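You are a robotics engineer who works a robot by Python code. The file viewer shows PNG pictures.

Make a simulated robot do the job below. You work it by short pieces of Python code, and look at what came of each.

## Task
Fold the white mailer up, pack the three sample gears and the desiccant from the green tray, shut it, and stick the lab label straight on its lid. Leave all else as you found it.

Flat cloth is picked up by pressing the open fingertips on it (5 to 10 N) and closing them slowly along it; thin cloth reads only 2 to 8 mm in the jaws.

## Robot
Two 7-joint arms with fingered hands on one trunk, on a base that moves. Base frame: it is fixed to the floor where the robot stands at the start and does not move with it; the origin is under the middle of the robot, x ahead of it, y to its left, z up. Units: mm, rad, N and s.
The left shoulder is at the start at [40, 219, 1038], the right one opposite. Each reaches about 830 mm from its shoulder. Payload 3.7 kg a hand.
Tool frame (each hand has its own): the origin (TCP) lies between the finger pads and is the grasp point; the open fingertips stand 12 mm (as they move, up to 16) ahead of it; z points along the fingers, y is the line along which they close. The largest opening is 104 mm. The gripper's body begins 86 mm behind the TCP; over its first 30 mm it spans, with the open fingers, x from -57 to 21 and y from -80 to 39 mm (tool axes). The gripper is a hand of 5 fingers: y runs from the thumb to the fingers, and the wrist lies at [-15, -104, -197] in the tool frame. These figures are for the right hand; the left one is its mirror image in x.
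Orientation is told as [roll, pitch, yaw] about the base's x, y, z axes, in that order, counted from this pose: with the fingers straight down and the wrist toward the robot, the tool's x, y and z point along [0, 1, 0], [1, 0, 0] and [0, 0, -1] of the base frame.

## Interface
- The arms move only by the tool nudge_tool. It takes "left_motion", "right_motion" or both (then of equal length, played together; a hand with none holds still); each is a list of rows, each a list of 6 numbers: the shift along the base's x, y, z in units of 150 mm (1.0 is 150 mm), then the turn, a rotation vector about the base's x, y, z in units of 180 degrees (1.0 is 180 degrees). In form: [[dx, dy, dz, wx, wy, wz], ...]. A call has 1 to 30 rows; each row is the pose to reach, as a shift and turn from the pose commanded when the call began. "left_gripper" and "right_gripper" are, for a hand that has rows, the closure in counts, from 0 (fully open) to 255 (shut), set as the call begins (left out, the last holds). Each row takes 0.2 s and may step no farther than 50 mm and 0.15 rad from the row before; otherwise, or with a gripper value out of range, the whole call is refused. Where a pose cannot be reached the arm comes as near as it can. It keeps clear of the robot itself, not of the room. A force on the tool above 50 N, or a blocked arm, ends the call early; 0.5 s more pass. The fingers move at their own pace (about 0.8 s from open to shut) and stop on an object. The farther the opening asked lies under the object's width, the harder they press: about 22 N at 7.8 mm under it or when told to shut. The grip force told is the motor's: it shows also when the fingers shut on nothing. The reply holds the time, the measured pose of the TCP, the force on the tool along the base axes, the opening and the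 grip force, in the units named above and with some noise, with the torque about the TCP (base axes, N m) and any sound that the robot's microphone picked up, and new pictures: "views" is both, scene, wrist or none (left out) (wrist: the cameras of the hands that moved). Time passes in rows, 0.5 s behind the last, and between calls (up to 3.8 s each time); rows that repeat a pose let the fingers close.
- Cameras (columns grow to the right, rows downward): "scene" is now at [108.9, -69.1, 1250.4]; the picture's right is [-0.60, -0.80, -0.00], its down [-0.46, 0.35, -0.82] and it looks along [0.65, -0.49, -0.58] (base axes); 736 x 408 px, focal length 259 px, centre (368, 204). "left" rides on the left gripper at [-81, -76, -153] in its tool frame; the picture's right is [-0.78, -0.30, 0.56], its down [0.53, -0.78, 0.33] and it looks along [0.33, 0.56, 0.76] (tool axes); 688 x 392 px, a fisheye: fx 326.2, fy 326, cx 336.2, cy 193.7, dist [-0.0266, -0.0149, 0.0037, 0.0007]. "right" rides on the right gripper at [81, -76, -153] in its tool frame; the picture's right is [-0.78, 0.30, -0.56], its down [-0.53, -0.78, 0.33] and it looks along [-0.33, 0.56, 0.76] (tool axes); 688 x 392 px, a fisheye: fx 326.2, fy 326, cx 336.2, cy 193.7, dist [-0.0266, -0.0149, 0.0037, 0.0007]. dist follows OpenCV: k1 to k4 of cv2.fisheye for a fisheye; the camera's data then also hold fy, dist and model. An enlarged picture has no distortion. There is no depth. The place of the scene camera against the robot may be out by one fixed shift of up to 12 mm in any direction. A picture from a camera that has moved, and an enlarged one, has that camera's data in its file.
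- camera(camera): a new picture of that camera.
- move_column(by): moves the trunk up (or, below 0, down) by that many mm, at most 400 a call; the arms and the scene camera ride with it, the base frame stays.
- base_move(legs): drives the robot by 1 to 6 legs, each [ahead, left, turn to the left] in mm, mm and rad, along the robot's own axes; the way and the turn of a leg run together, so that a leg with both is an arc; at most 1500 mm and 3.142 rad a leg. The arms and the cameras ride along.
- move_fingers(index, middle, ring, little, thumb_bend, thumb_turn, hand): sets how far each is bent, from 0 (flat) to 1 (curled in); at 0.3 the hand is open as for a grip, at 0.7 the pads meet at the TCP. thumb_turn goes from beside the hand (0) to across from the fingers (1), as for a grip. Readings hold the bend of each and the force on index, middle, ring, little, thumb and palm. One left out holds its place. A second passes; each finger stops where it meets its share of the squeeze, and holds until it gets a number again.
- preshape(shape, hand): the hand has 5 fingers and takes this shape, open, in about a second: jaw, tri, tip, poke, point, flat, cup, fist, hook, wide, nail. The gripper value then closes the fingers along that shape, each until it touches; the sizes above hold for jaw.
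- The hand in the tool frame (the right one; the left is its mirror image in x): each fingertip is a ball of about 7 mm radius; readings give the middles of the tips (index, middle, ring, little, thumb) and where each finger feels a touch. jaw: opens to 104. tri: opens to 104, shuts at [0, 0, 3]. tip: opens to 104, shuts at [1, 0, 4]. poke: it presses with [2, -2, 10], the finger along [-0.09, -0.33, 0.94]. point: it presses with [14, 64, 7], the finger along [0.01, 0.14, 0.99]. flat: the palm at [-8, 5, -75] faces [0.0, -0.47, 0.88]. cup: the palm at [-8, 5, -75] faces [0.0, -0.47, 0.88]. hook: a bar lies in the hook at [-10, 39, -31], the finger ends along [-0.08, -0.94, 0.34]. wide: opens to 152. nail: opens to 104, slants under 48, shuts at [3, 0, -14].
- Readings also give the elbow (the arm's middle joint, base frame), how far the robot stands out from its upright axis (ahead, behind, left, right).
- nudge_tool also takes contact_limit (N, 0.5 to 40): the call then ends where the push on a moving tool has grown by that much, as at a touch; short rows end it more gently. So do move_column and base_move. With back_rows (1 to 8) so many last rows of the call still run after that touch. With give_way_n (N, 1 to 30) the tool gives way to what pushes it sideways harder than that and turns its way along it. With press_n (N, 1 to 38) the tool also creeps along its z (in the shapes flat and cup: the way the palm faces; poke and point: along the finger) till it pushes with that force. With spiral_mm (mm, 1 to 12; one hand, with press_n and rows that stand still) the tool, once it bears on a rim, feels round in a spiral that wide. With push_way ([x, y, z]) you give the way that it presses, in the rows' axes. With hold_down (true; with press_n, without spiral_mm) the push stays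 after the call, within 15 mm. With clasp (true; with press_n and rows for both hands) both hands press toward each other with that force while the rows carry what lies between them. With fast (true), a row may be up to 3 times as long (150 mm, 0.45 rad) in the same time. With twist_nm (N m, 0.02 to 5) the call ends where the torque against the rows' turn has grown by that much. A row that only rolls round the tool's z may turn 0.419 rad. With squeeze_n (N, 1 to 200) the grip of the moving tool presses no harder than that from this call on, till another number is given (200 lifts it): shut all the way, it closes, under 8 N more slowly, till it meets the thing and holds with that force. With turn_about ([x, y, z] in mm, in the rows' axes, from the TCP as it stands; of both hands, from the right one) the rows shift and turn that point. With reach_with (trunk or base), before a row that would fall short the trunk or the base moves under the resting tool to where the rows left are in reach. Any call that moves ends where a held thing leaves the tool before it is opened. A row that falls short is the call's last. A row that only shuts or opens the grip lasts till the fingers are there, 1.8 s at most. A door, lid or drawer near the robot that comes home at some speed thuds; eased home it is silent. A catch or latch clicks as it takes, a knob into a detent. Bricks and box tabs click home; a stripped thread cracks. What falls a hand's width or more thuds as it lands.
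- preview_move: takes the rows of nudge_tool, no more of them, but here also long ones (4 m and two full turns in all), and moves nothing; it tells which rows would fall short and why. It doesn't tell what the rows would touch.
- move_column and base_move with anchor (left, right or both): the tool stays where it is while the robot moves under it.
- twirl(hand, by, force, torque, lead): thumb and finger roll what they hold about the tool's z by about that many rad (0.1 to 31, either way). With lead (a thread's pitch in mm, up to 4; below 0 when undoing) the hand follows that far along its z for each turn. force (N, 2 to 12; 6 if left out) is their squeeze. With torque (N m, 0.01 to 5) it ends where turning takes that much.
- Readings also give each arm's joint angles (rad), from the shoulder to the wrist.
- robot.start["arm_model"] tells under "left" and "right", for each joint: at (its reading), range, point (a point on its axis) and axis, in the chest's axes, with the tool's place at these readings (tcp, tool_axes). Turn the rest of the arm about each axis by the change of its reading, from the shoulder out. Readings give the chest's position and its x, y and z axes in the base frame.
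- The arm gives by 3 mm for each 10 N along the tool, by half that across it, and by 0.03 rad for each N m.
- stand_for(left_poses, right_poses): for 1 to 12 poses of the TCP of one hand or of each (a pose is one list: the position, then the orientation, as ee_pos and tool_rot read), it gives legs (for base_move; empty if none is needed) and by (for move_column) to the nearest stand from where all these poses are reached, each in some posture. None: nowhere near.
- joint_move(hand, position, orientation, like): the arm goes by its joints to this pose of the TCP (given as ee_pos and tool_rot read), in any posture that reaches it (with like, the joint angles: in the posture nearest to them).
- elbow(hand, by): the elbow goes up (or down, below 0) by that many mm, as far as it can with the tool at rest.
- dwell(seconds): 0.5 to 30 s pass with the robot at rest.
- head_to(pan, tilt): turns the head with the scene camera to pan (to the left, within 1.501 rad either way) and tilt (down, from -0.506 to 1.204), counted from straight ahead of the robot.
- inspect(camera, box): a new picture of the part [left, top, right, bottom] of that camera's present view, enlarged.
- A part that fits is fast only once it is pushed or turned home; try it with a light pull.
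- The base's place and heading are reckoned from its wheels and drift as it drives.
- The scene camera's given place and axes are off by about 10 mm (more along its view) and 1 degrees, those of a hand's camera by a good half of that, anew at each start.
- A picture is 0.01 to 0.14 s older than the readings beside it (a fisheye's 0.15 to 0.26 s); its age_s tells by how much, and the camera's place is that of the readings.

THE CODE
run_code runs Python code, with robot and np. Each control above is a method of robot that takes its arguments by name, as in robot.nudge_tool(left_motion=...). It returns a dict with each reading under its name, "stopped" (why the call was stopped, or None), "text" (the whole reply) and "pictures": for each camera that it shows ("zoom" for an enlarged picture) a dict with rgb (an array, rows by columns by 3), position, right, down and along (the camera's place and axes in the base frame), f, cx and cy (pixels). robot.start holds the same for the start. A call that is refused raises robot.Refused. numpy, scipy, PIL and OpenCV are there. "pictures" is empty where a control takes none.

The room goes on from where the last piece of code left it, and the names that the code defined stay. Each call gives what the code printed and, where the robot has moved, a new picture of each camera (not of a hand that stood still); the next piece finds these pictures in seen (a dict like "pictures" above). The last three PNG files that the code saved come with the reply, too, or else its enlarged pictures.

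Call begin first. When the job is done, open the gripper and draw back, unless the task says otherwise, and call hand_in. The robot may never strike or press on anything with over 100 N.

Request:
begin()

```text
The code runs in /workdir/runs/start0.
clock: 0.0
left_ee_pos: [486.1, -72.1, 1058.6]
left_tool_rot: [0.0, -0.001, 0.0]
left_ft_force: [-0.1, 0.8, 0.2]
left_torque: [-0.03, -0.04, 0.03]
left_width: 103.6
left_grip_force: 0.1
left_shape: jaw
left_bend: [0.3, 0.3, 0.3, 0.3, 0.3, 0.97]
left_finger forces: [0.1, 0.0, 0.0, 0.0, 0.0, 0.1]
left_fingertips: [[-6.3, 58.0, 2.4], [11.2, 59.1, 4.6], [28.6, 60.3, -0.4], [43.8, 56.6, -18.7], [-0.5, -59.1, 2.3]]
left_joint angles: [2.039, 0.075, -1.431, 1.415, 1.375, -1.665, 1.321]
left_elbow: [322.9, 220.3, 1185.2]
right_ee_pos: [329.1, -365.8, 1059.2]
right_tool_rot: [0.0, 0.002, 0.001]
right_ft_force: [0.1, -0.3, -0.4]
right_torque: [-0.01, 0.01, 0.02]
right_width: 103.7
right_grip_force: 0.0
right_shape: jaw
right_bend: [0.3, 0.3, 0.3, 0.3, 0.3, 0.97]
right_finger forces: [0.0, 0.0, 0.1, 0.0, 0.0, 0.0]
right_fingertips: [[5.2, 58.3, 2.5], [-10.6, 59.1, 4.0], [-28.0, 60.1, -0.2], [-43.1, 57.7, -18.8], [-0.2, -59.1, 2.5]]
right_joint angles: [0.506, 1.761, 0.262, 2.142, -1.349, 1.569, -2.534]
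right_elbow: [25.4, -530.8, 1102.9]
trunk travel left (down, up): [-275.0, 196.0]
robot x, y, heading: [-2.1, 0.8, -0.001]
stands out: [562.0, 409.0, 282.0, 604.0]
chest position: [1.0, -2.5, 1036.9]
chest axes: [[1.0, 0.0, -0.0007], [0.0, 1.0, 0.0022], [0.0007, -0.0022, 1.0]]
head pan, tilt: [-0.646, 0.611]
at 0 s; pictures: scene, right, left
```

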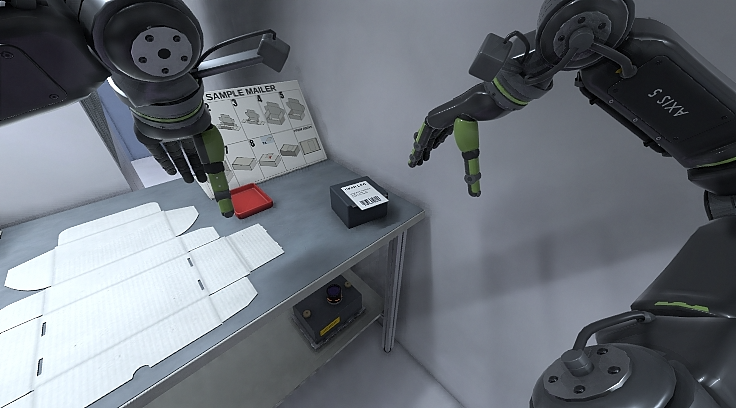

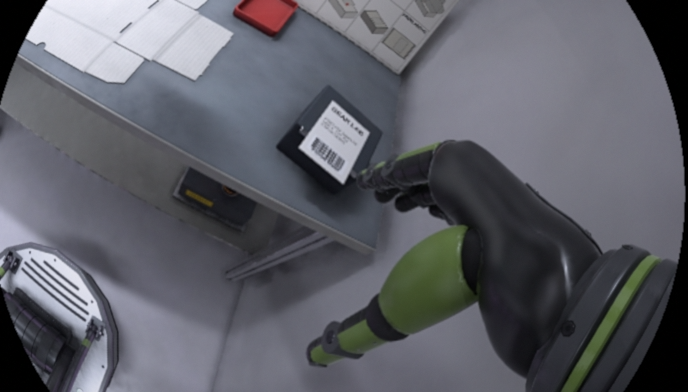

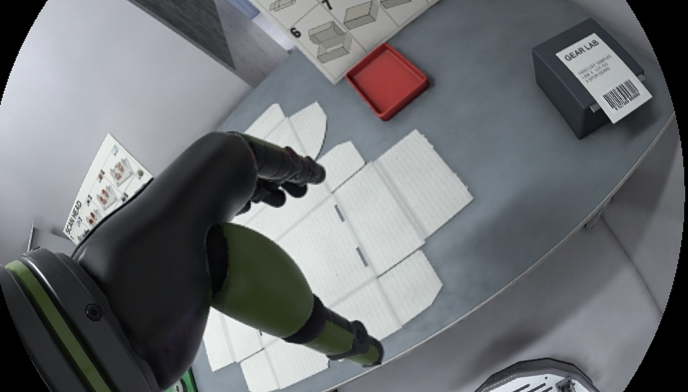

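```python
import json
print(robot.start.keys())
print(robot.start['arm_model'])
from PIL import Image
def save(p,name,scale=1):
    im=Image.fromarray(p['rgb'])
    if scale!=1: im=im.resize((int(im.width*scale),int(im.height*scale)),Image.LANCZOS)
    im.save(name)
r=robot.inspect(camera='scene',box=[190,70,350,200])
save(r['pictures']['zoom'],'a.png')
print(r['text'])
r=robot.head_to(pan=0.2,tilt=0.7)
save(r['pictures']['scene'],'b.png',2)
print({k:v for k,v in r['pictures']['scene'].items() if k!='rgb'})
```

```text
dict_keys(['stopped', 'text', 'clock', 'left_ee_pos', 'left_tool_rot', 'left_ft_force', 'left_torque', 'left_width', 'left_grip_force', 'left_shape', 'left_bend', 'left_finger forces', 'left_fingertips', 'left_joint angles', 'left_elbow', 'right_ee_pos', 'right_tool_rot', 'right_ft_force', 'right_torque', 'right_width', 'right_grip_force', 'right_shape', 'right_bend', 'right_finger forces', 'right_fingertips', 'right_joint angles', 'right_elbow', 'trunk travel left (down, up)', 'robot x, y, heading', 'stands out', 'chest position', 'chest axes', 'head pan, tilt', 'pictures', 'arm_model'])
{'left': {'at': [2.0382, 0.0747, -1.43169, 1.41616, 1.37514, -1.6647, 1.32052], 'range': [[-1.15192, 2.96706], [-0.40143, 2.56563], [-2.56563, 2.56563], [0.03491, 2.51327], [-2.86234, 2.86234], [-2.00713, 2.00713], [-3.00197, 3.00197]], 'point': [[39.3, 152.9, 0.3], [39.3, 221.4, 0.1], [124.0, 228.6, 42.9], [321.7, 225.6, 146.0], [352.4, 139.9, 175.6], [380.4, -52.0, 220.7], [413.5, -52.2, 176.8]], 'axis': [[0.0, -1.0, 0.0022], [-0.4512, 0.0019, 0.8924], [-0.8899, -0.0757, -0.4497], [0.456, -0.1401, -0.8789], [-0.1405, 0.9638, -0.2265], [-0.7734, -0.2497, -0.5827], [-0.6023, 0.0025, 0.7983]], 'slides': [False, False, False, False, False, False, False], 'tcp': [484.9, -67.7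, 23.6], 'tool_axes': [[-0.0002, 1.0, -0.0033], [1.0, 0.0002, 0.0006], [0.0006, -0.0033, -1.0]]}, 'right': {'at': [0.50615, 1.76156, 0.26197, 2.141, -1.34844, 1.5687, -2.53439], 'range': [[-1.15192, 2.96706], [-0.40143, 2.56563], [-2.56563, 2.56563], [0.03491, 2.51327], [-2.86234, 2.86234], [-2.00713, 2.00713], [-3.00197, 3.00197]], 'point': [[39.3, -148.4, 0.9], [39.3, -216.9, 1.1], [30.5, -310.3, 17.1], [24.5, -527.2, 68.1], [92.3, -489.6, 124.5], [223.0, -375.6, 222.2], [256.2, -375.8, 178.3]], 'axis': [[0.0, -1.0, 0.0022], [-0.8743, -0.001, -0.4854], [-0.092, -0.9815, 0.1678], [-0.6868, 0.1846, 0.703], [0.6566, 0.5724, 0.4912], [-0.4555, 0.82, -0.3466], [0.6025, -0.0027, -0.7981]], 'slides': [False, False, False, False, False, False, False], 'tcp': [327.6, -361.3, 25.0], 'tool_axes': [[-0.0002, 1.0, -0.0035], [1.0, 0.0002, 0.0009], [0.0009, -0.0035, -1.0]]}}
3.14 times; it has an f, cx and cy of its own
{'position': array([ 124.3,   18.6, 1240.9]), 'right': array([ 0.2009, -0.9796, -0.0022]), 'down': array([-0.6317, -0.1278, -0.7646]), 'along': array([ 0.7487,  0.155 , -0.6445]), 'f': 259.2, 'cx': 368.0, 'cy': 204.0, 'age_s': 0.045}
at 2 s; pictures: scene, a.png, b.png
```

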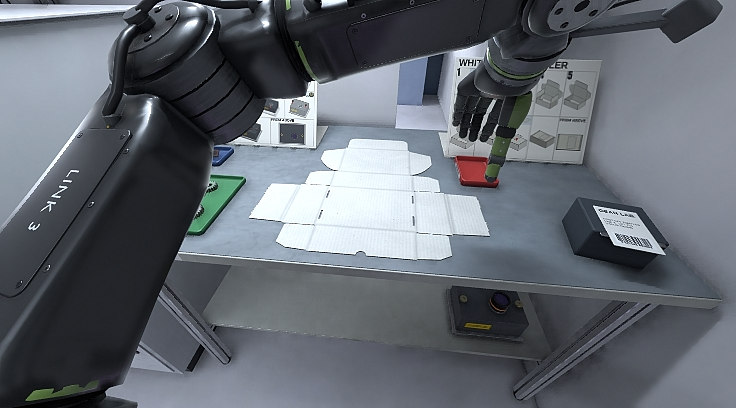

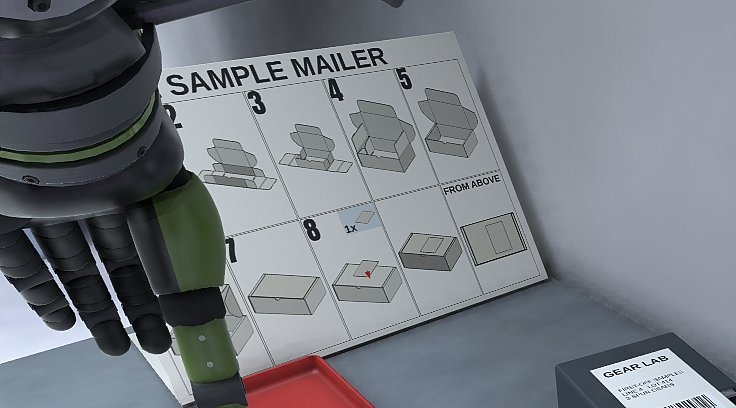

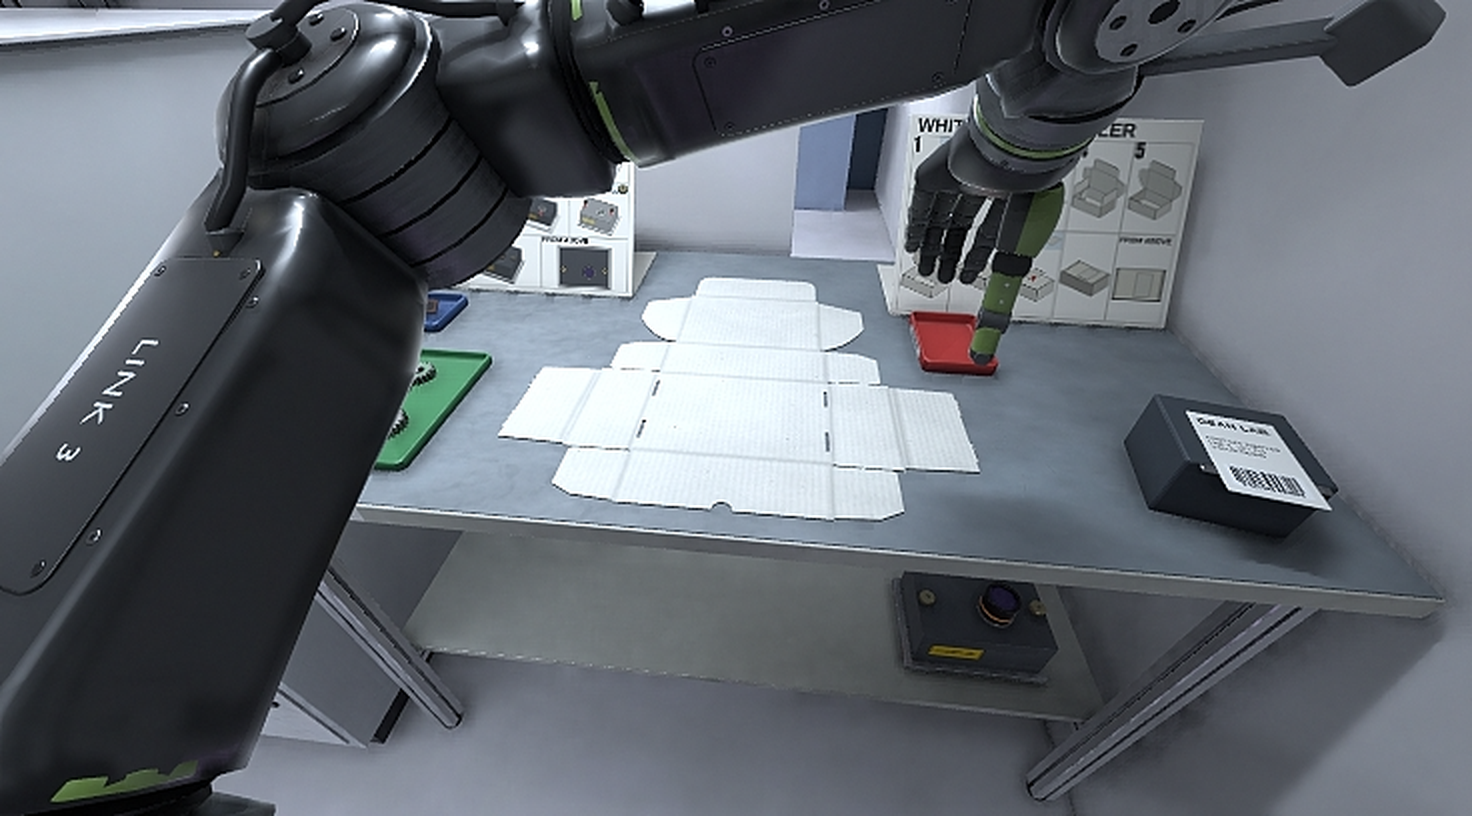

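```python
import cv2, time
from scipy.spatial.transform import Rotation as Rot, Slerp
np.set_printoptions(precision=3,suppress=True,linewidth=160)
R0=np.array([[0,1,0],[1,0,0],[0,0,-1.]])
def rpy2R(r): return Rot.from_euler('xyz',r).as_matrix()@R0
def R2rpy(R): return Rot.from_matrix(R@R0.T).as_euler('xyz')
S={}
def upd(r):
    for k,v in r.items():
        if k not in('pictures','text'): S[k]=v
    S['text']=r['text']
    return r
upd(robot.start)
def pose(h): return np.array(S[h+'_ee_pos'],float), rpy2R(S[h+'_tool_rot'])
def rep(h=None):
    for hh in ([h] if h else ['left','right']):
        print(hh,'p',S[hh+'_ee_pos'],'rot',S[hh+'_tool_rot'],'F',S[hh+'_ft_force'],'T',S[hh+'_torque'],'w',S[hh+'_width'],'g',S[hh+'_grip_force'],'ff',S.get(hh+'_finger forces'))
    if S.get('stopped'): print('STOPPED',S['stopped'])
    for l in S['text'].split('\n'):
        if 'sound' in l.lower() or 'heard' in l.lower() or 'click' in l.lower(): print('  >>',l)
def interp(p0,Ra,wps,step=35,astep=0.12):
    """wps: list of (p,R). returns per-segment counts"""
    ns=[];pp,RR=p0,Ra
    for p,R in wps:
        d=np.linalg.norm(p-pp); a=Rot.from_matrix(R@RR.T).magnitude()
        ns.append(max(1,int(np.ceil(max(d/step,a/astep)-1e-6)))); pp,RR=p,R
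    return ns
def mkrows(p0,Ra,wps,ns):
    rows=[];pp,RR=p0,Ra
    for (p,R),n in zip(wps,ns):
        rv=Rot.from_matrix(R@RR.T).as_rotvec()
        for i in range(1,n+1):
            t=i/n; q=pp+(p-pp)*t; Q=Rot.from_rotvec(rv*t).as_matrix()@RR
            rows.append(list((q-p0)/150)+list(Rot.from_matrix(Q@Ra.T).as_rotvec()/np.pi))
        pp,RR=p,R
    return [[float(x) for x in r] for r in rows]
def go(h,p=None,R=None,step=35,astep=0.12,grip=None,quiet=False,**kw):
    p0,Ra=pose(h)
    p=p0 if p is None else np.array(p,float); R=Ra if R is None else R
    ns=interp(p0,Ra,[(p,R)],step,astep)
    if ns[0]>30:
        rv=Rot.from_matrix(R@Ra.T).as_rotvec()
        r=go(h,(p+p0)/2,Rot.from_rotvec(rv/2).as_matrix()@Ra,step,astep,grip,True,**kw)
        if r['stopped']: rep(h); return r
        return go(h,p,R,step,astep,grip,quiet,**kw)
    rows=mkrows(p0,Ra,[(p,R)],ns)
    a={h+'_motion':rows}
    if grip is not None: a[h+'_gripper']=grip
    r=upd(robot.nudge_tool(**a,**kw))
    if not quiet: rep(h)
    return r
def cam(c,name=None,scale=2):
    r=robot.camera(camera=c); p=r['pictures'][c]
    if name: save(p,name,scale)
    return p
def zoom(c,box,name=None,scale=2):
    r=robot.inspect(camera=c,box=box); p=r['pictures']['zoom']
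    if name: save(p,name,scale)
    return p
def ray(p,u,v):
    if p.get('dist') is not None:
        K=np.array([[p['f'],0,p['cx']],[0,p.get('fy',p['f']),p['cy']],[0,0,1.]])
        x,y=cv2.fisheye.undistortPoints(np.array([[[u,v]]],float),K,np.array(p['dist'],float))[0,0]
    else:
        x,y=(u-p['cx'])/p['f'],(v-p['cy'])/p['f']
    d=np.array(p['right'])*x+np.array(p['down'])*y+np.array(p['along'])
    return np.array(p['position'],float),d/np.linalg.norm(d)
def onz(p,u,v,z):
    o,d=ray(p,u,v); return o+d*(z-o[2])/d[2]
def proj(p,P):
    P=np.atleast_2d(np.array(P,float))-np.array(p['position'])
    c=np.stack([P@np.array(p['right']),P@np.array(p['down']),P@np.array(p['along'])],1)
    if p.get('dist') is not None:
        r=np.hypot(c[:,0],c[:,1])+1e-9; th=np.arctan2(r,c[:,2]); k=p['dist']
        td=th*(1+k[0]*th**2+k[1]*th**4+k[2]*th**6+k[3]*th**8)
        return np.stack([p['cx']+p['f']*td*c[:,0]/r,p['cy']+p.get('fy',p['f'])*td*c[:,1]/r],1)
    return np.stack([p['cx']+p['f']*c[:,0]/c[:,2],p['cy']+p['f']*c[:,1]/c[:,2]],1)
def tri(obs):
    A=np.zeros((3,3));b=np.zeros(3)
    for p,u,v in obs:
        o,d=ray(p,u,v);M=np.eye(3)-np.outer(d,d);A+=M;b+=M@o
    X=np.linalg.solve(A,b)
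    return X,[float(np.linalg.norm(np.cross(X-ray(*o)[0],ray(*o)[1]))) for o in obs]
start_pics=robot.start['pictures']
print({k:v for k,v in start_pics['left'].items() if k!='rgb'})
go('left',[400,400,1060])
r=upd(robot.head_to(pan=0.1,tilt=0.65)); sc1=r['pictures']['scene']; save(sc1,'a.png',2)
print(r['text'])
```

```text
{'position': array([ 409.2, -153.8, 1212.1]), 'right': array([-0.297, -0.776, -0.556]), 'down': array([-0.778,  0.534, -0.331]), 'along': array([ 0.554,  0.335, -0.762]), 'f': 326.2, 'cx': 336.2, 'cy': 193.7, 'fy': 326.0, 'dist': array([-0.027, -0.015,  0.004,  0.001]), 'model': 'fisheye', 'age_s': 0.209}
left p [400.3, 400.9, 1062.8] rot [0.0, -0.001, 0.0] F [0.3, 0.3, -0.6] T [0.01, -0.01, 0.0] w 103.6 g 0.1 ff [0.1, 0.0, 0.1, 0.0, 0.0, 0.0]
clock: 6.5
left_ee_pos: [400.3, 401.0, 1062.8]
left_tool_rot: [0.0, -0.001, 0.0]
left_ft_force: [0.1, -1.1, -0.4]
left_torque: [0.02, 0.0, 0.02]
left_width: 103.6
left_grip_force: 0.0
left_shape: jaw
left_bend: [0.3, 0.3, 0.3, 0.3, 0.3, 0.97]
left_finger forces: [0.0, 0.1, 0.0, 0.0, 0.1, 0.0]
left_fingertips: [[-6.3, 58.0, 2.4], [11.2, 59.1, 4.6], [28.6, 60.3, -0.4], [43.8, 56.6, -18.7], [-0.5, -59.1, 2.3]]
left_joint angles: [1.974, 1.405, -1.22, 1.883, 1.567, -1.689, 0.469]
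left_elbow: [102.7, 527.2, 1070.0]
right_ee_pos: [328.8, -365.0, 1060.5]
right_tool_rot: [0.0, 0.002, 0.001]
right_ft_force: [-0.1, 0.7, -0.6]
right_torque: [0.0, -0.05, 0.02]
right_width: 103.7
right_grip_force: 0.1
right_shape: jaw
right_bend: [0.3, 0.3, 0.3, 0.3, 0.3, 0.97]
right_finger forces: [0.1, 0.1, 0.0, 0.0, 0.1, 0.0]
right_fingertips: [[5.2, 58.3, 2.5], [-10.6, 59.1, 4.0], [-28.0, 60.1, -0.2], [-43.1, 57.7, -18.8], [-0.2, -59.1, 2.5]]
right_joint angles: [0.506, 1.763, 0.262, 2.135, -1.346, 1.569, -2.539]
right_elbow: [24.5, -526.8, 1102.5]
trunk travel left (down, up): [-275.0, 196.0]
robot x, y, heading: [-2.1, 0.8, -0.001]
stands out: [476.0, 411.0, 595.0, 602.0]
chest position: [-0.3, 0.1, 1036.5]
chest axes: [[1.0, 0.0, 0.0003], [0.0, 1.0, -0.0001], [-0.0003, 0.0001, 1.0]]
head pan, tilt: [0.098, 0.651]
at 6 s; pictures: scene, left, a.png
```

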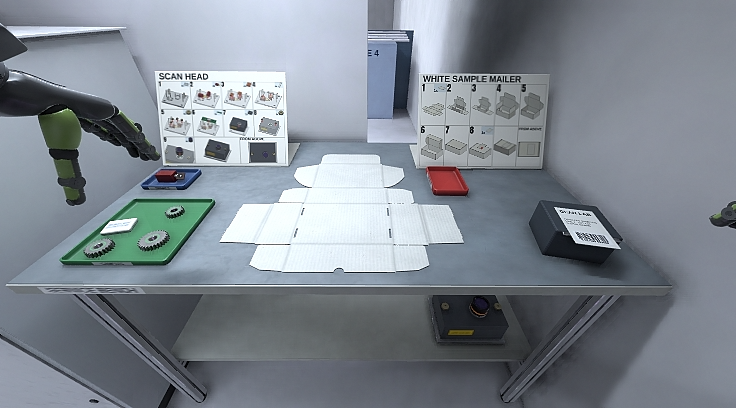

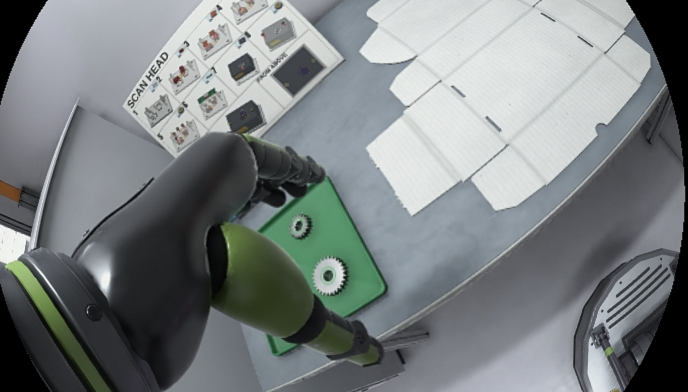

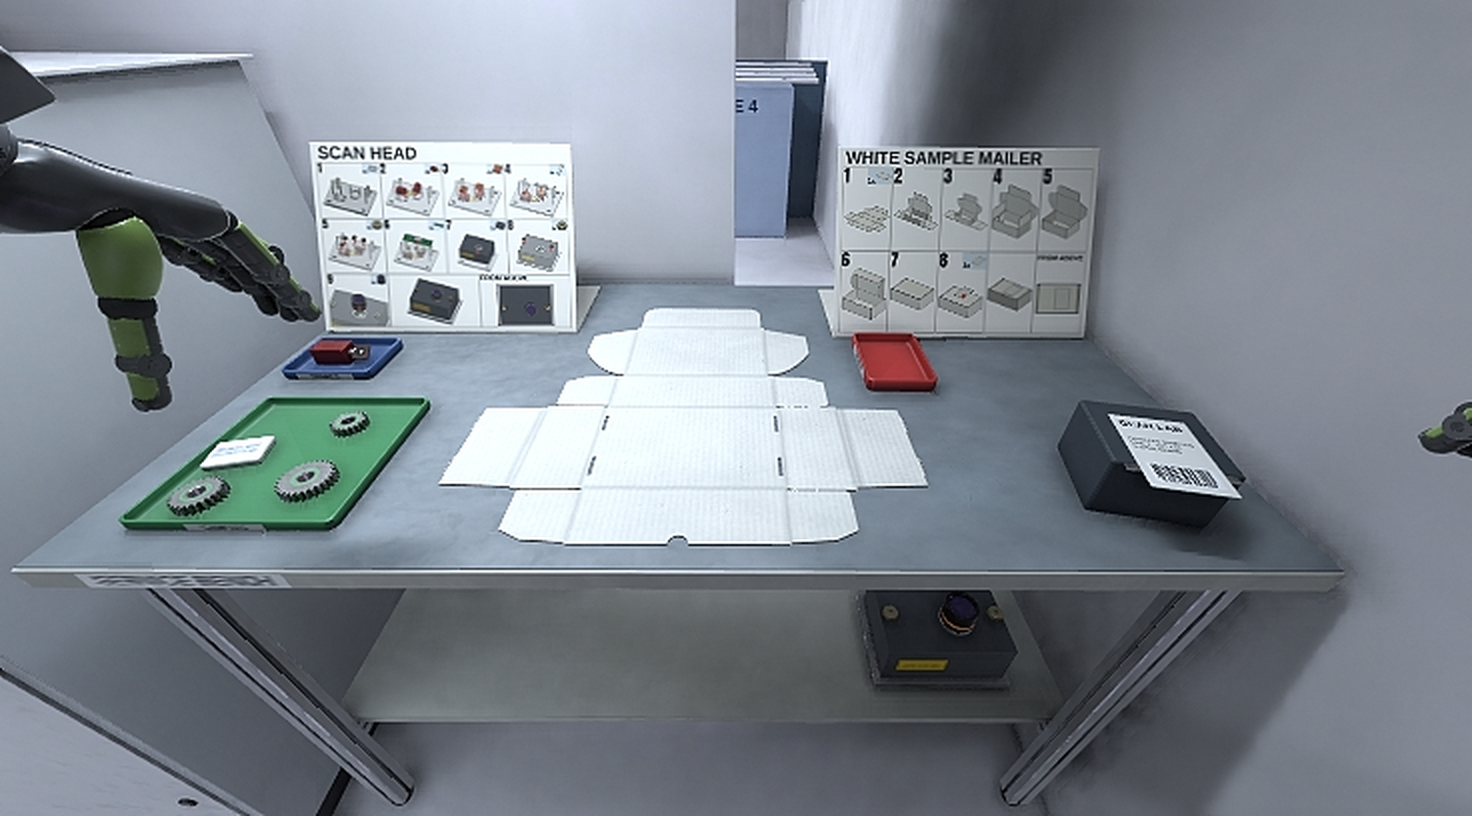

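```python
z1=zoom('scene',[415,80,490,128],'a.png')
z2=zoom('scene',[480,80,555,128],'b.png')
z3=zoom('scene',[412,122,552,172],'c.png')
```

```text
at 6 s; pictures: a.png, b.png, c.png
```

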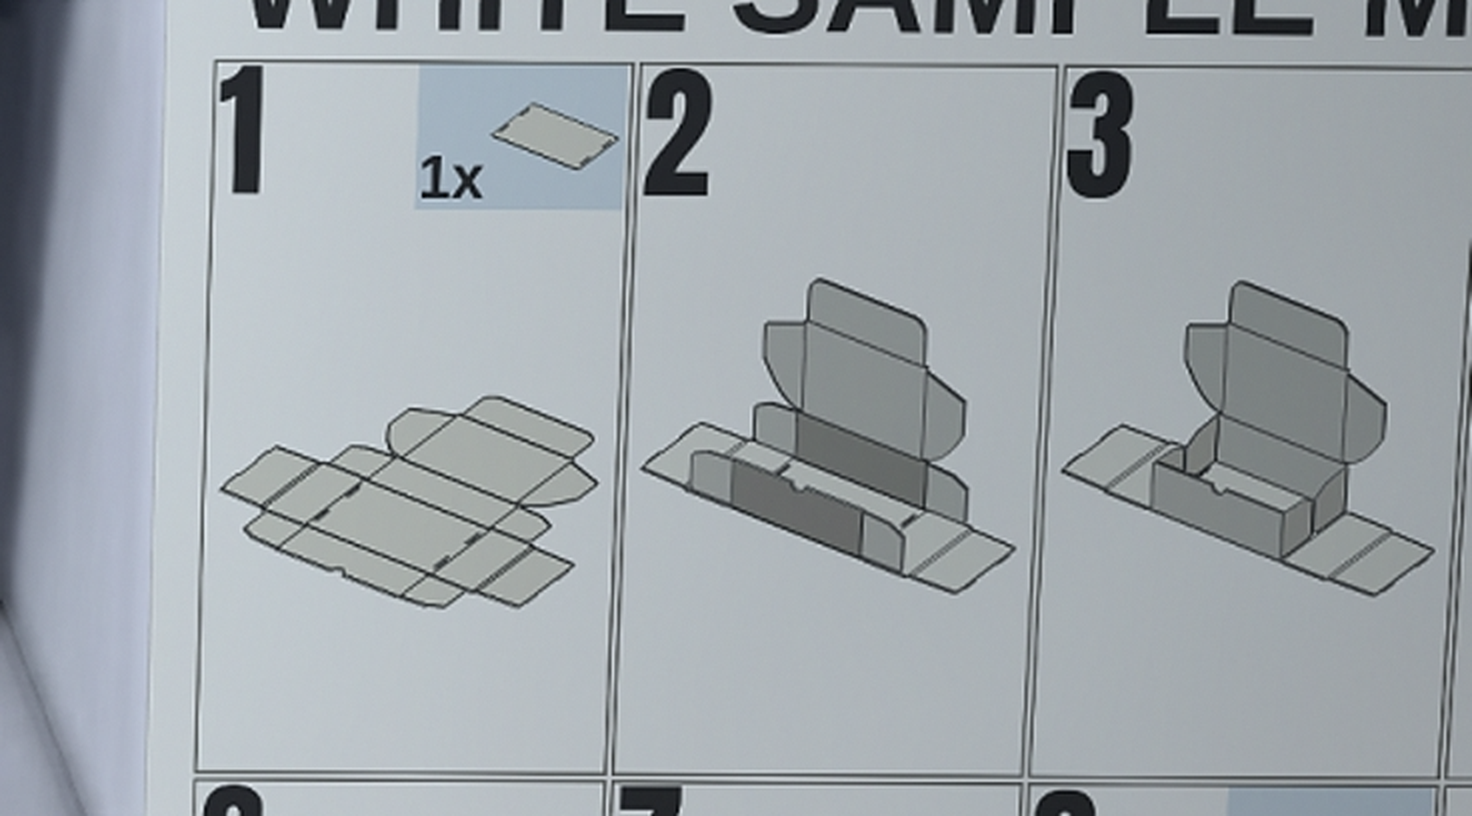

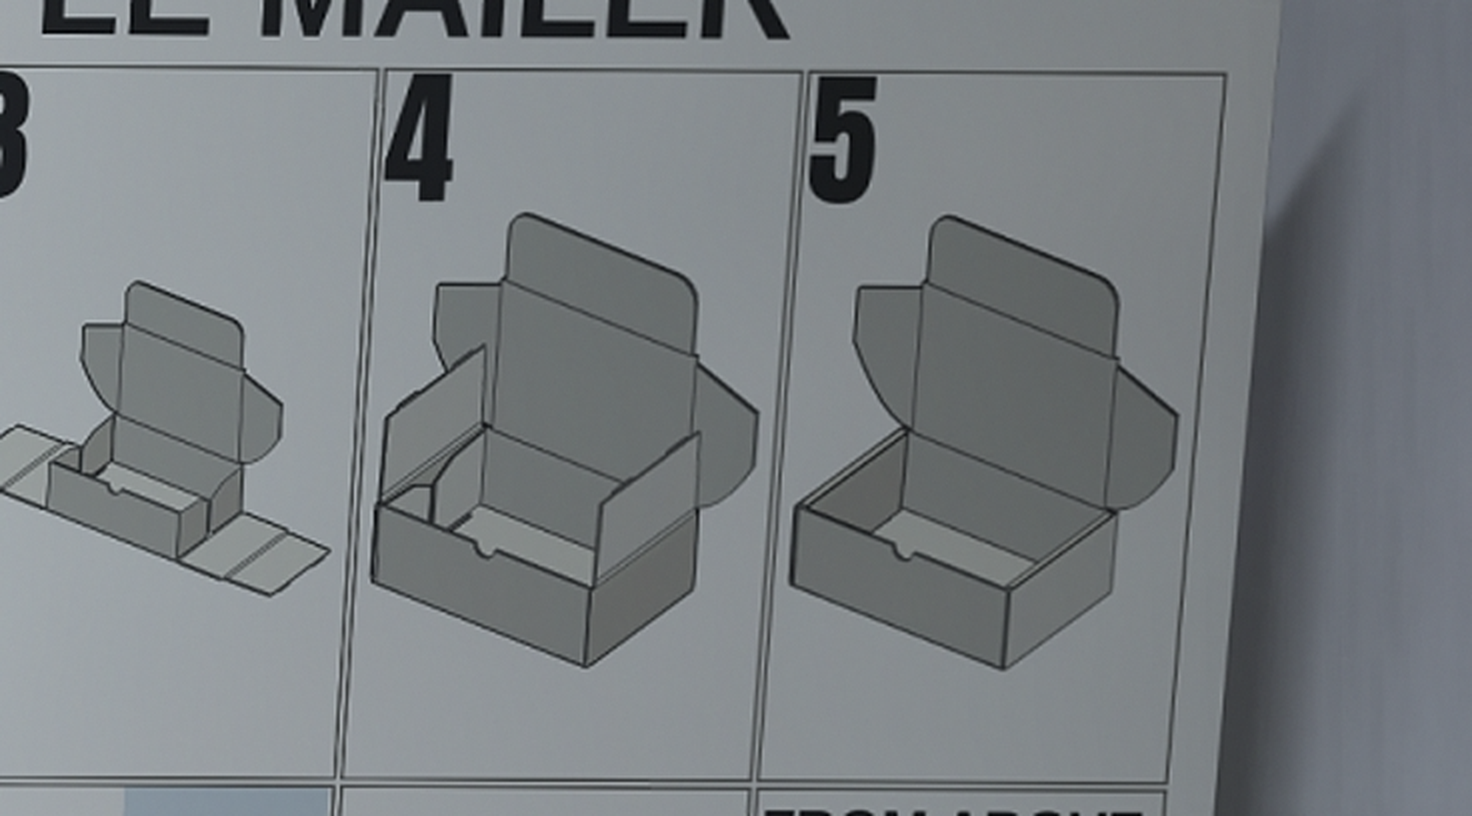

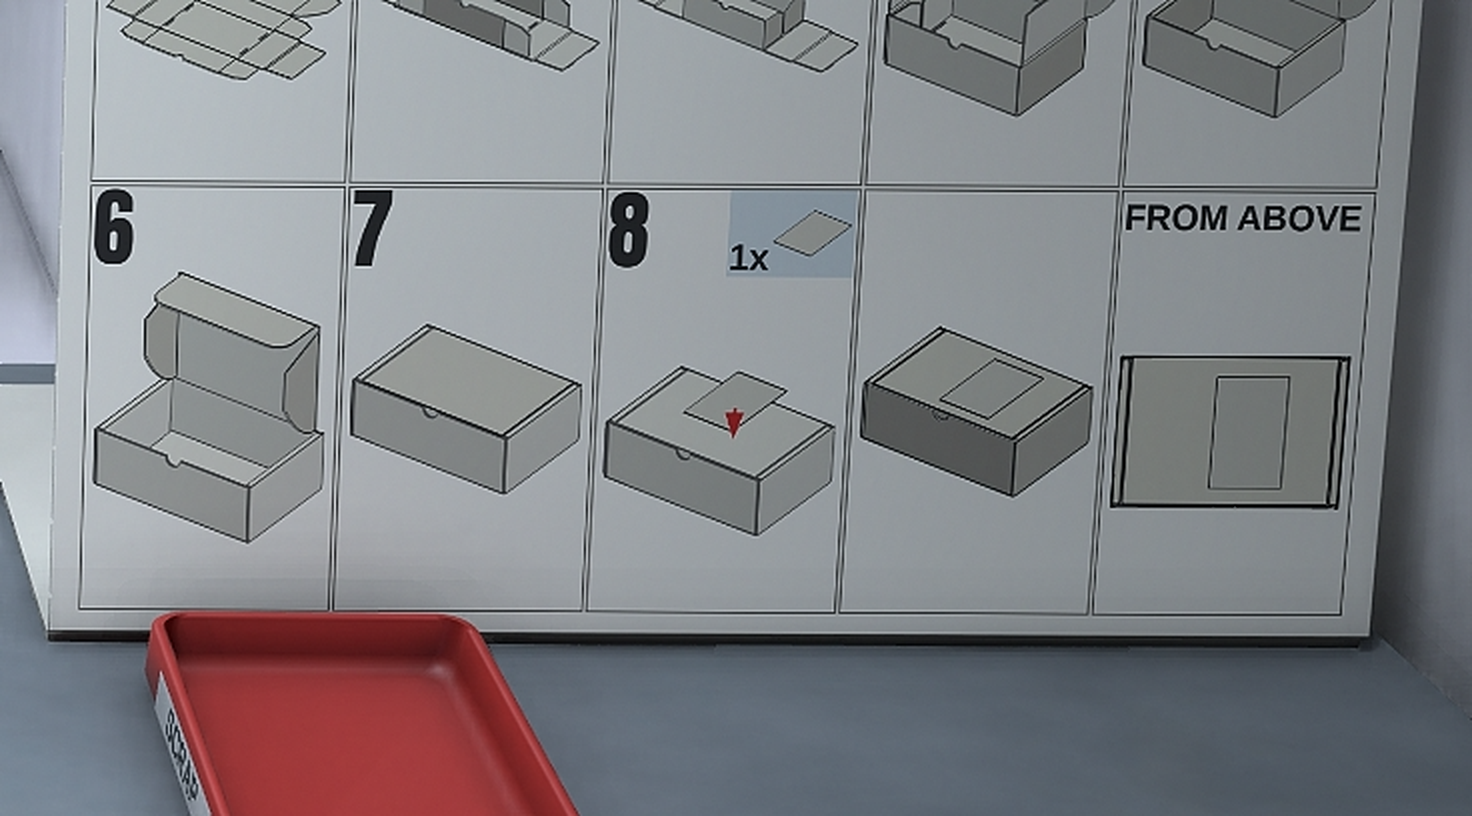

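```python
zb=zoom('scene',[210,145,475,285],'a.png')
zt=zoom('scene',[30,190,230,300],'b.png')
zl=zoom('scene',[510,190,650,270],'c.png')
```

```text
at 6 s; pictures: a.png, b.png, c.png
```

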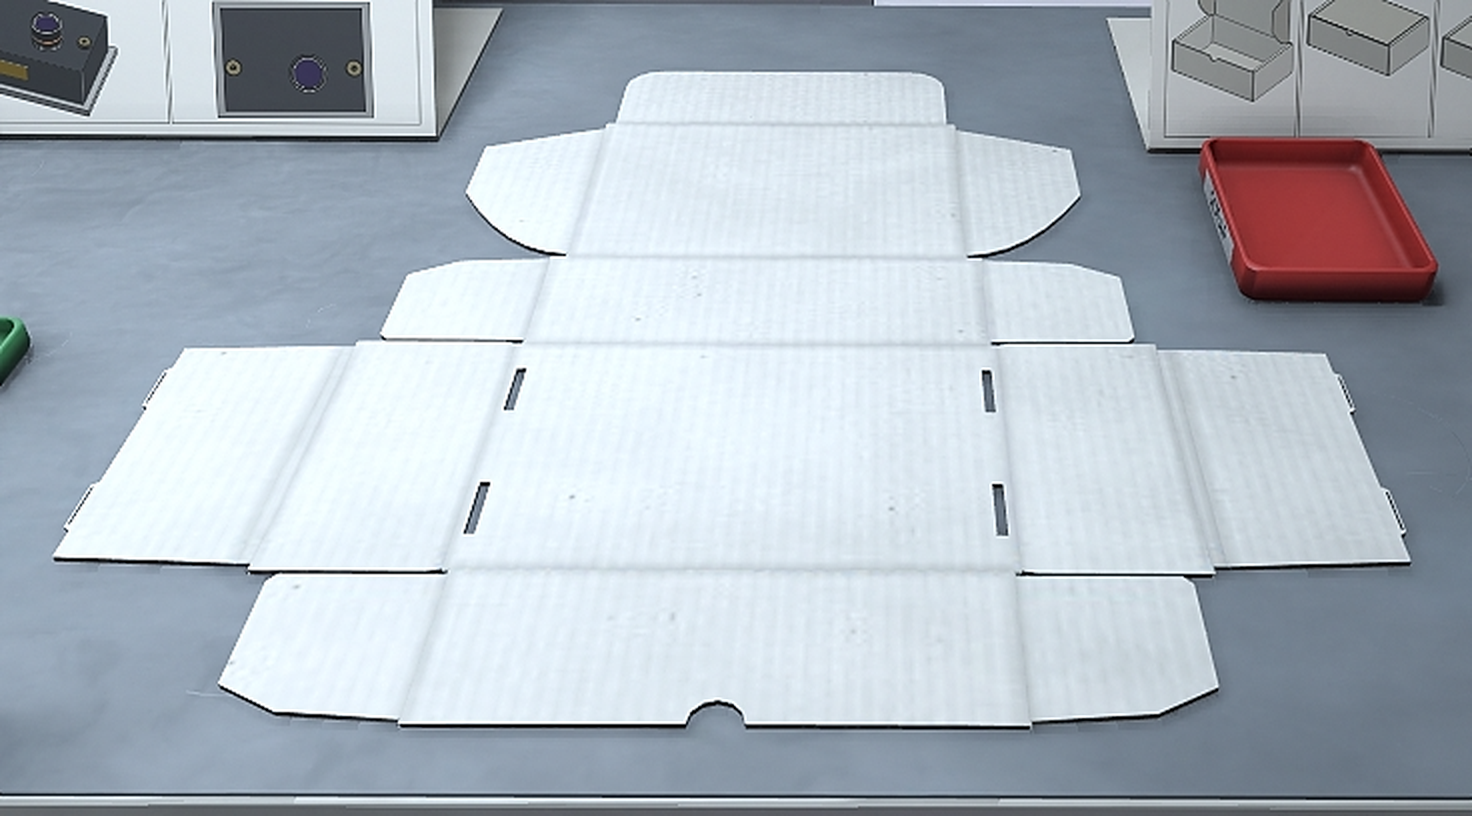

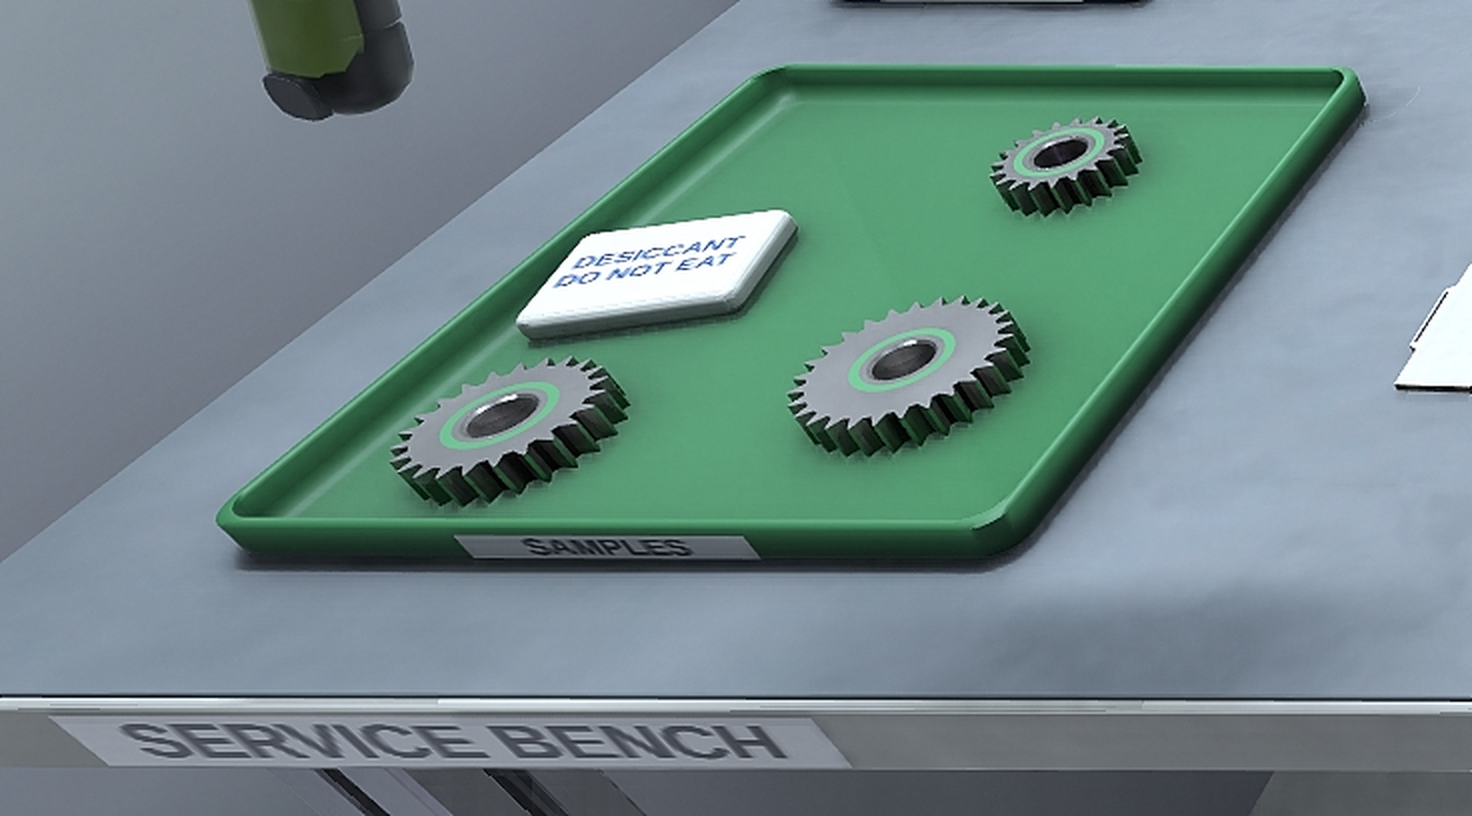

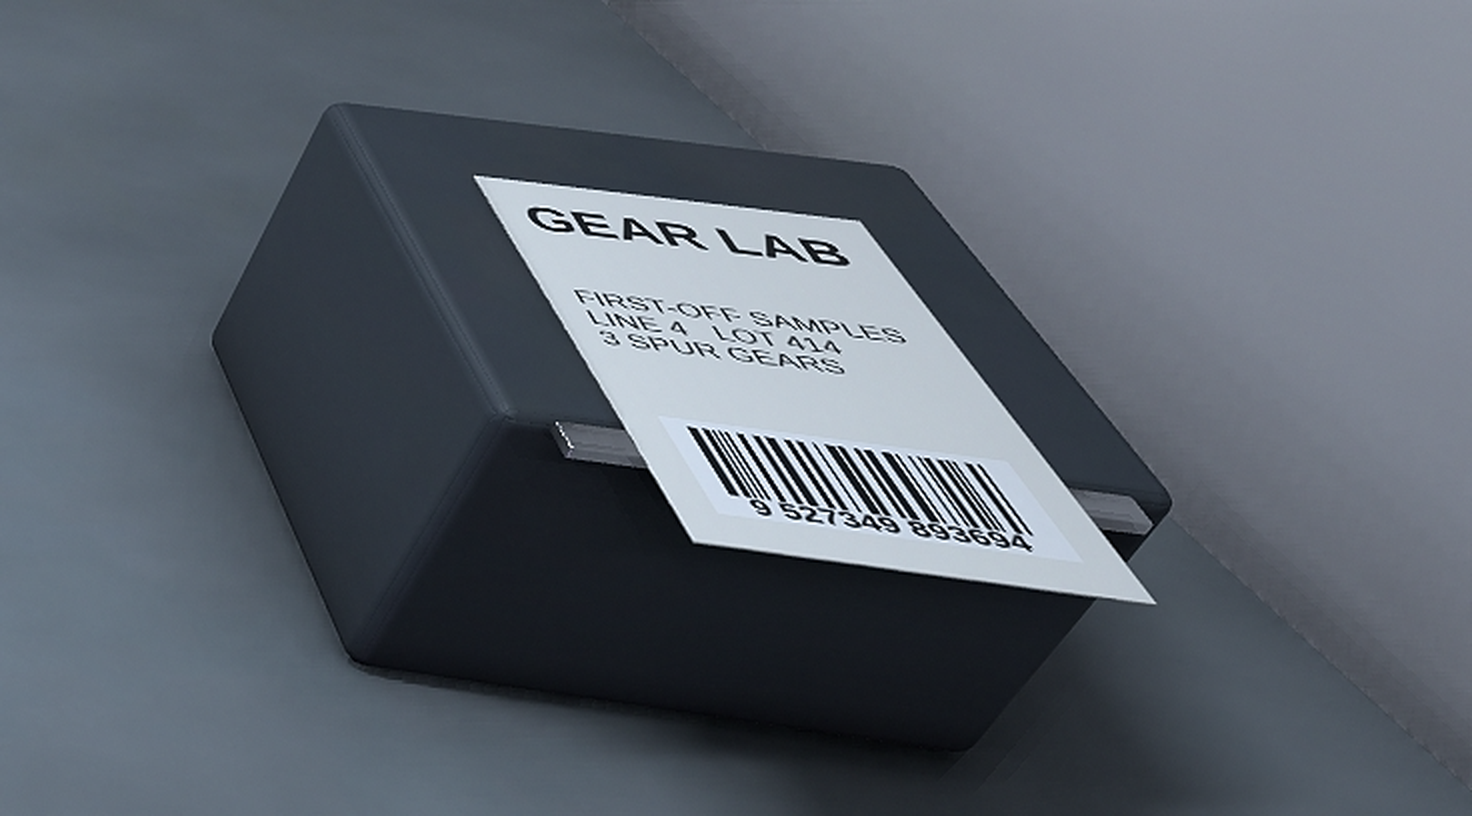

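```python
L2=seen['left'] if 'left' in seen else cam('left')
L2=cam('left')
L1=start_pics['left']
# slot right-far: zb (988,390)/2 ; right-near (1000,510)/2 ; left-far (514,389)/2; left-near (477,508)/2
print(tri([(zb,494,195),(L1,339,213),(L2,548,17)]))
print(tri([(zb,500,255),(L1,362,257),(L2,585,42)]))
print(tri([(zb,257,194.5),(L2,459,91)]))
print(tri([(zb,238.5,254),(L2,493,123)]))
print(tri([(L1,339,213),(L2,548,17)]),tri([(L1,362,257),(L2,585,42)]))
save(L2,'a.png',2)
```

```text
(array([657.08 ,  17.688, 823.078]), [7.9877732361069445, 5.849674788451719, 2.714853944174378])
(array([576.526,   9.36 , 821.672]), [7.293622196935725, 5.465502330546629, 2.4470005626031166])
(array([647.871, 238.428, 807.813]), [0.2711199102700097, 0.27111991026998106])
(array([565.513, 230.073, 807.589]), [0.5827584311833577, 0.5827584311834102])
(array([656.316,  22.182, 827.028]), [0.2730089670975287, 0.2730089670977058]) (array([576.195,  13.856, 824.761]), [0.3102879856157677, 0.310287985615655])
at 6 s; pictures: a.png
```

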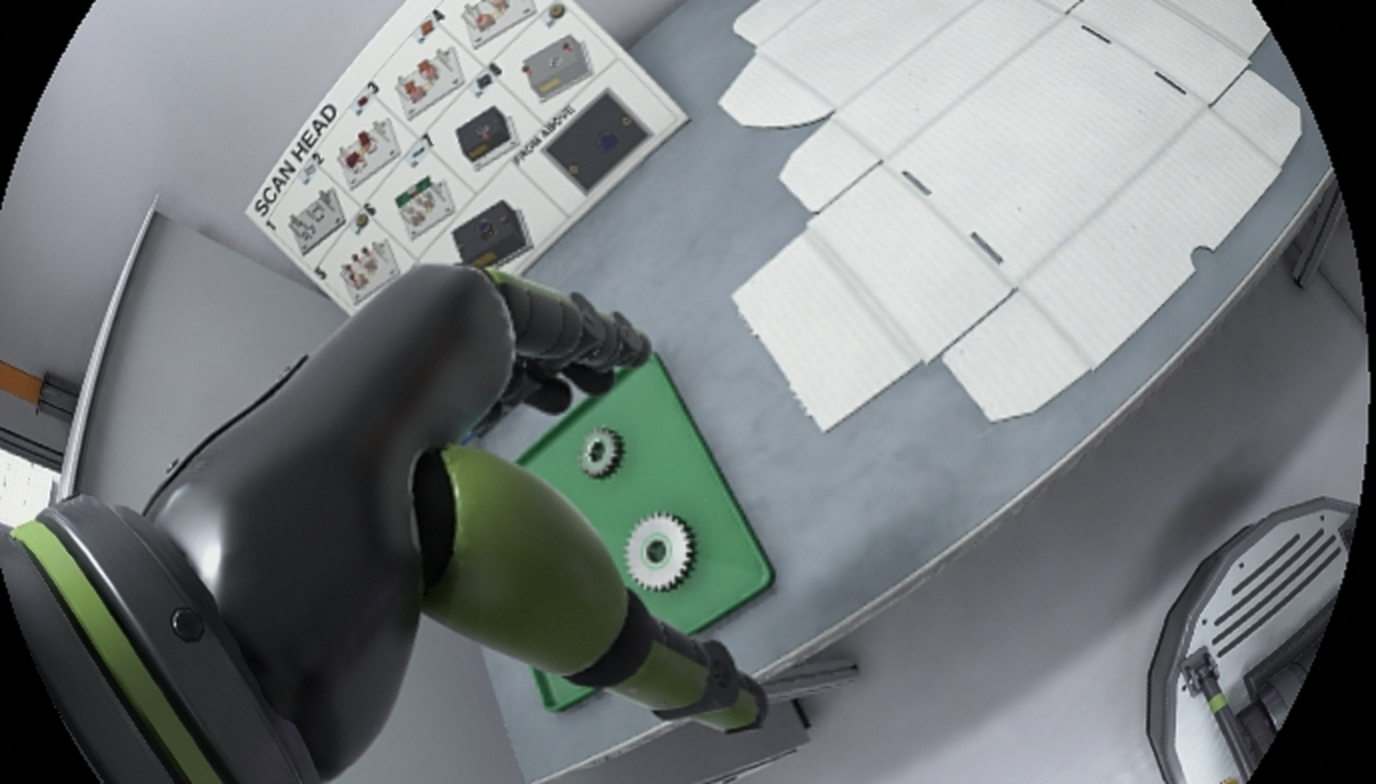

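```python
pts={'baseFL':(447,570),'baseFR':(1016,572),'baseBL':(523,343),'baseBR':(992,344),
'frontL':(399,724),'frontR':(1031,727),'backL':(550,256),'backR':(983,258),'lidBL':(566,256),'lidBR':(968,258),'lidL':(607,124),'lidR':(955,125),'tuckL':(640,72),'tuckR':(925,73),
'sideLF':(248,571),'sideLB':(357,342),'inLF':(54,558),'inLB':(184,349),'sideRF':(1215,574),'sideRB':(1156,345),'inRF':(1410,562),'inRB':(1326,354),
'earFL1':(219,683),'earFL2':(268,578),'earFR1':(1218,688),'earFR2':(1190,578),'earBL':(381,335),'earBR':(1135,340),'wingL1':(466,191),'wingL2':(485,147),'wingR1':(1081,195),'wingR2':(1072,150),
'slotLB':(514,389),'slotLF':(477,508),'slotRB':(988,390),'slotRF':(1000,510),'notch':(717,702),'edgeL':(0,795),'edgeR':(1470,797)}
W={k:onz(zb,u/2,v/2,820) for k,(u,v) in pts.items()}
c=(W['baseFL']+W['baseFR']+W['baseBL']+W['baseBR'])/4
ey=(W['inLF']+W['inLB']-W['inRF']-W['inRB']);ey/=np.linalg.norm(ey);ex=np.array([ey[1],-ey[0],0])
print(c,ex,np.arctan2(ex[1],ex[0]))
for k,v in W.items(): print(k,v.round(0),np.array([(v-c)@ex,(v-c)@ey]).round(1))
for n,(u,v) in {'tblFL':(12,570),'tblFR':(1342,572),'tblB':(700,284),'red':(868,388),'redr':(937,388),'green':(335,527),'greenB':(430,402),'disp':(1088,510),'cardR':(833,336),'cardL':(578,333)}.items():
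    q=onz(sc1,u/2,v/2,820);print(n,q.round(0),np.array([(q-c)@ex,(q-c)@ey]).round(1))
```

```text
[604.045 116.949 820.   ] [0.996 0.093 0.   ] 0.09263465057888776
baseFL [517. 224. 820.] [-76.3 115. ]
baseFR [539.  -5. 820.] [ -76.1 -115.4]
baseBL [669. 238. 820.] [ 76.  114.9]
baseBR [691.  10. 820.] [  76.4 -114.5]
frontL [441. 216. 820.] [-152.9  113.7]
frontR [462. -12. 820.] [-152.9 -115.3]
backL [745. 247. 820.] [152.5 115.9]
backR [766.  17. 820.] [ 151.9 -114. ]
lidBL [746. 238. 820.] [152.6 107.4]
lidBR [765.  25. 820.] [ 151.9 -106.1]
lidL [891. 252. 820.] [297.9 108.2]
lidR [910.  40. 820.] [ 297.9 -104.6]
tuckL [961. 248. 820.] [368.   97.6]
tuckR [978.  64. 820.] [367.7 -87.7]
sideLF [509. 304. 820.] [-77.3 195.3]
sideLB [662. 319. 820.] [ 76.3 196.3]
inLF [508. 386. 820.] [-70.5 277.2]
inLB [648. 401. 820.] [ 70.2 278.8]
sideRF [546. -85. 820.] [ -76.8 -195.6]
sideRB [698. -70. 820.] [  76.1 -194.5]
inRF [ 560. -165.  820.] [ -69.6 -276.3]
inRB [ 699. -151.  820.] [  69.3 -275.7]
earFL1 [453. 290. 820.] [-134.5  185.9]
earFL2 [506. 295. 820.] [-81.1 185.9]
earFR1 [487. -81. 820.] [-134.8 -186.3]
earFR2 [542. -75. 820.] [ -79.  -185.2]
earBL [669. 310. 820.] [ 82.1 186.1]
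earBR [701. -60. 820.] [  80.1 -184.8]
wingL1 [805. 312. 820.] [218.7 176.1]
wingL2 [856. 318. 820.] [269.1 176.5]
wingR1 [835. -35. 820.] [ 216.3 -172.9]
wingR2 [886. -31. 820.] [ 267.5 -173. ]
slotLB [634. 232. 820.] [ 40.2 111.9]
slotLF [554. 224. 820.] [-40.1 111. ]
slotRB [655.  11. 820.] [  40.7 -110.5]
slotRF [574.   3. 820.] [ -40.1 -111.1]
notch [462. 103. 820.] [-142.3   -0.7]
edgeL [399. 342. 820.] [-183.8  243.6]
edgeR [ 448. -163.  820.] [-181.7 -264.7]
tblFL [359. 732. 820.] [-186.7  634.7]
tblFR [ 482. -537.  820.] [-181.8 -639.6]
tblB [1078.  176.  820.] [477.5  14.7]
red [ 748. -117.  820.] [ 122.  -246.5]
redr [ 758. -215.  820.] [ 122.6 -344.9]
green [439. 460. 820.] [-132.8  357.3]
greenB [655. 485. 820.] [ 85.1 362.1]
disp [ 540. -329.  820.] [-105.1 -438.2]
cardR [895. -75. 820.] [ 271.6 -218.1]
cardL [863. 349. 820.] [279.3 206.6]
at 6 s; pictures: none, as the robot has not moved
```

```python
z=zoom('scene',[215,225,295,275],'a.png')
z=zoom('scene',[385,195,475,250],'b.png')
z=zoom('scene',[285,148,410,210],'c.png')
```

```text
at 6 s; pictures: a.png, b.png, c.png
```

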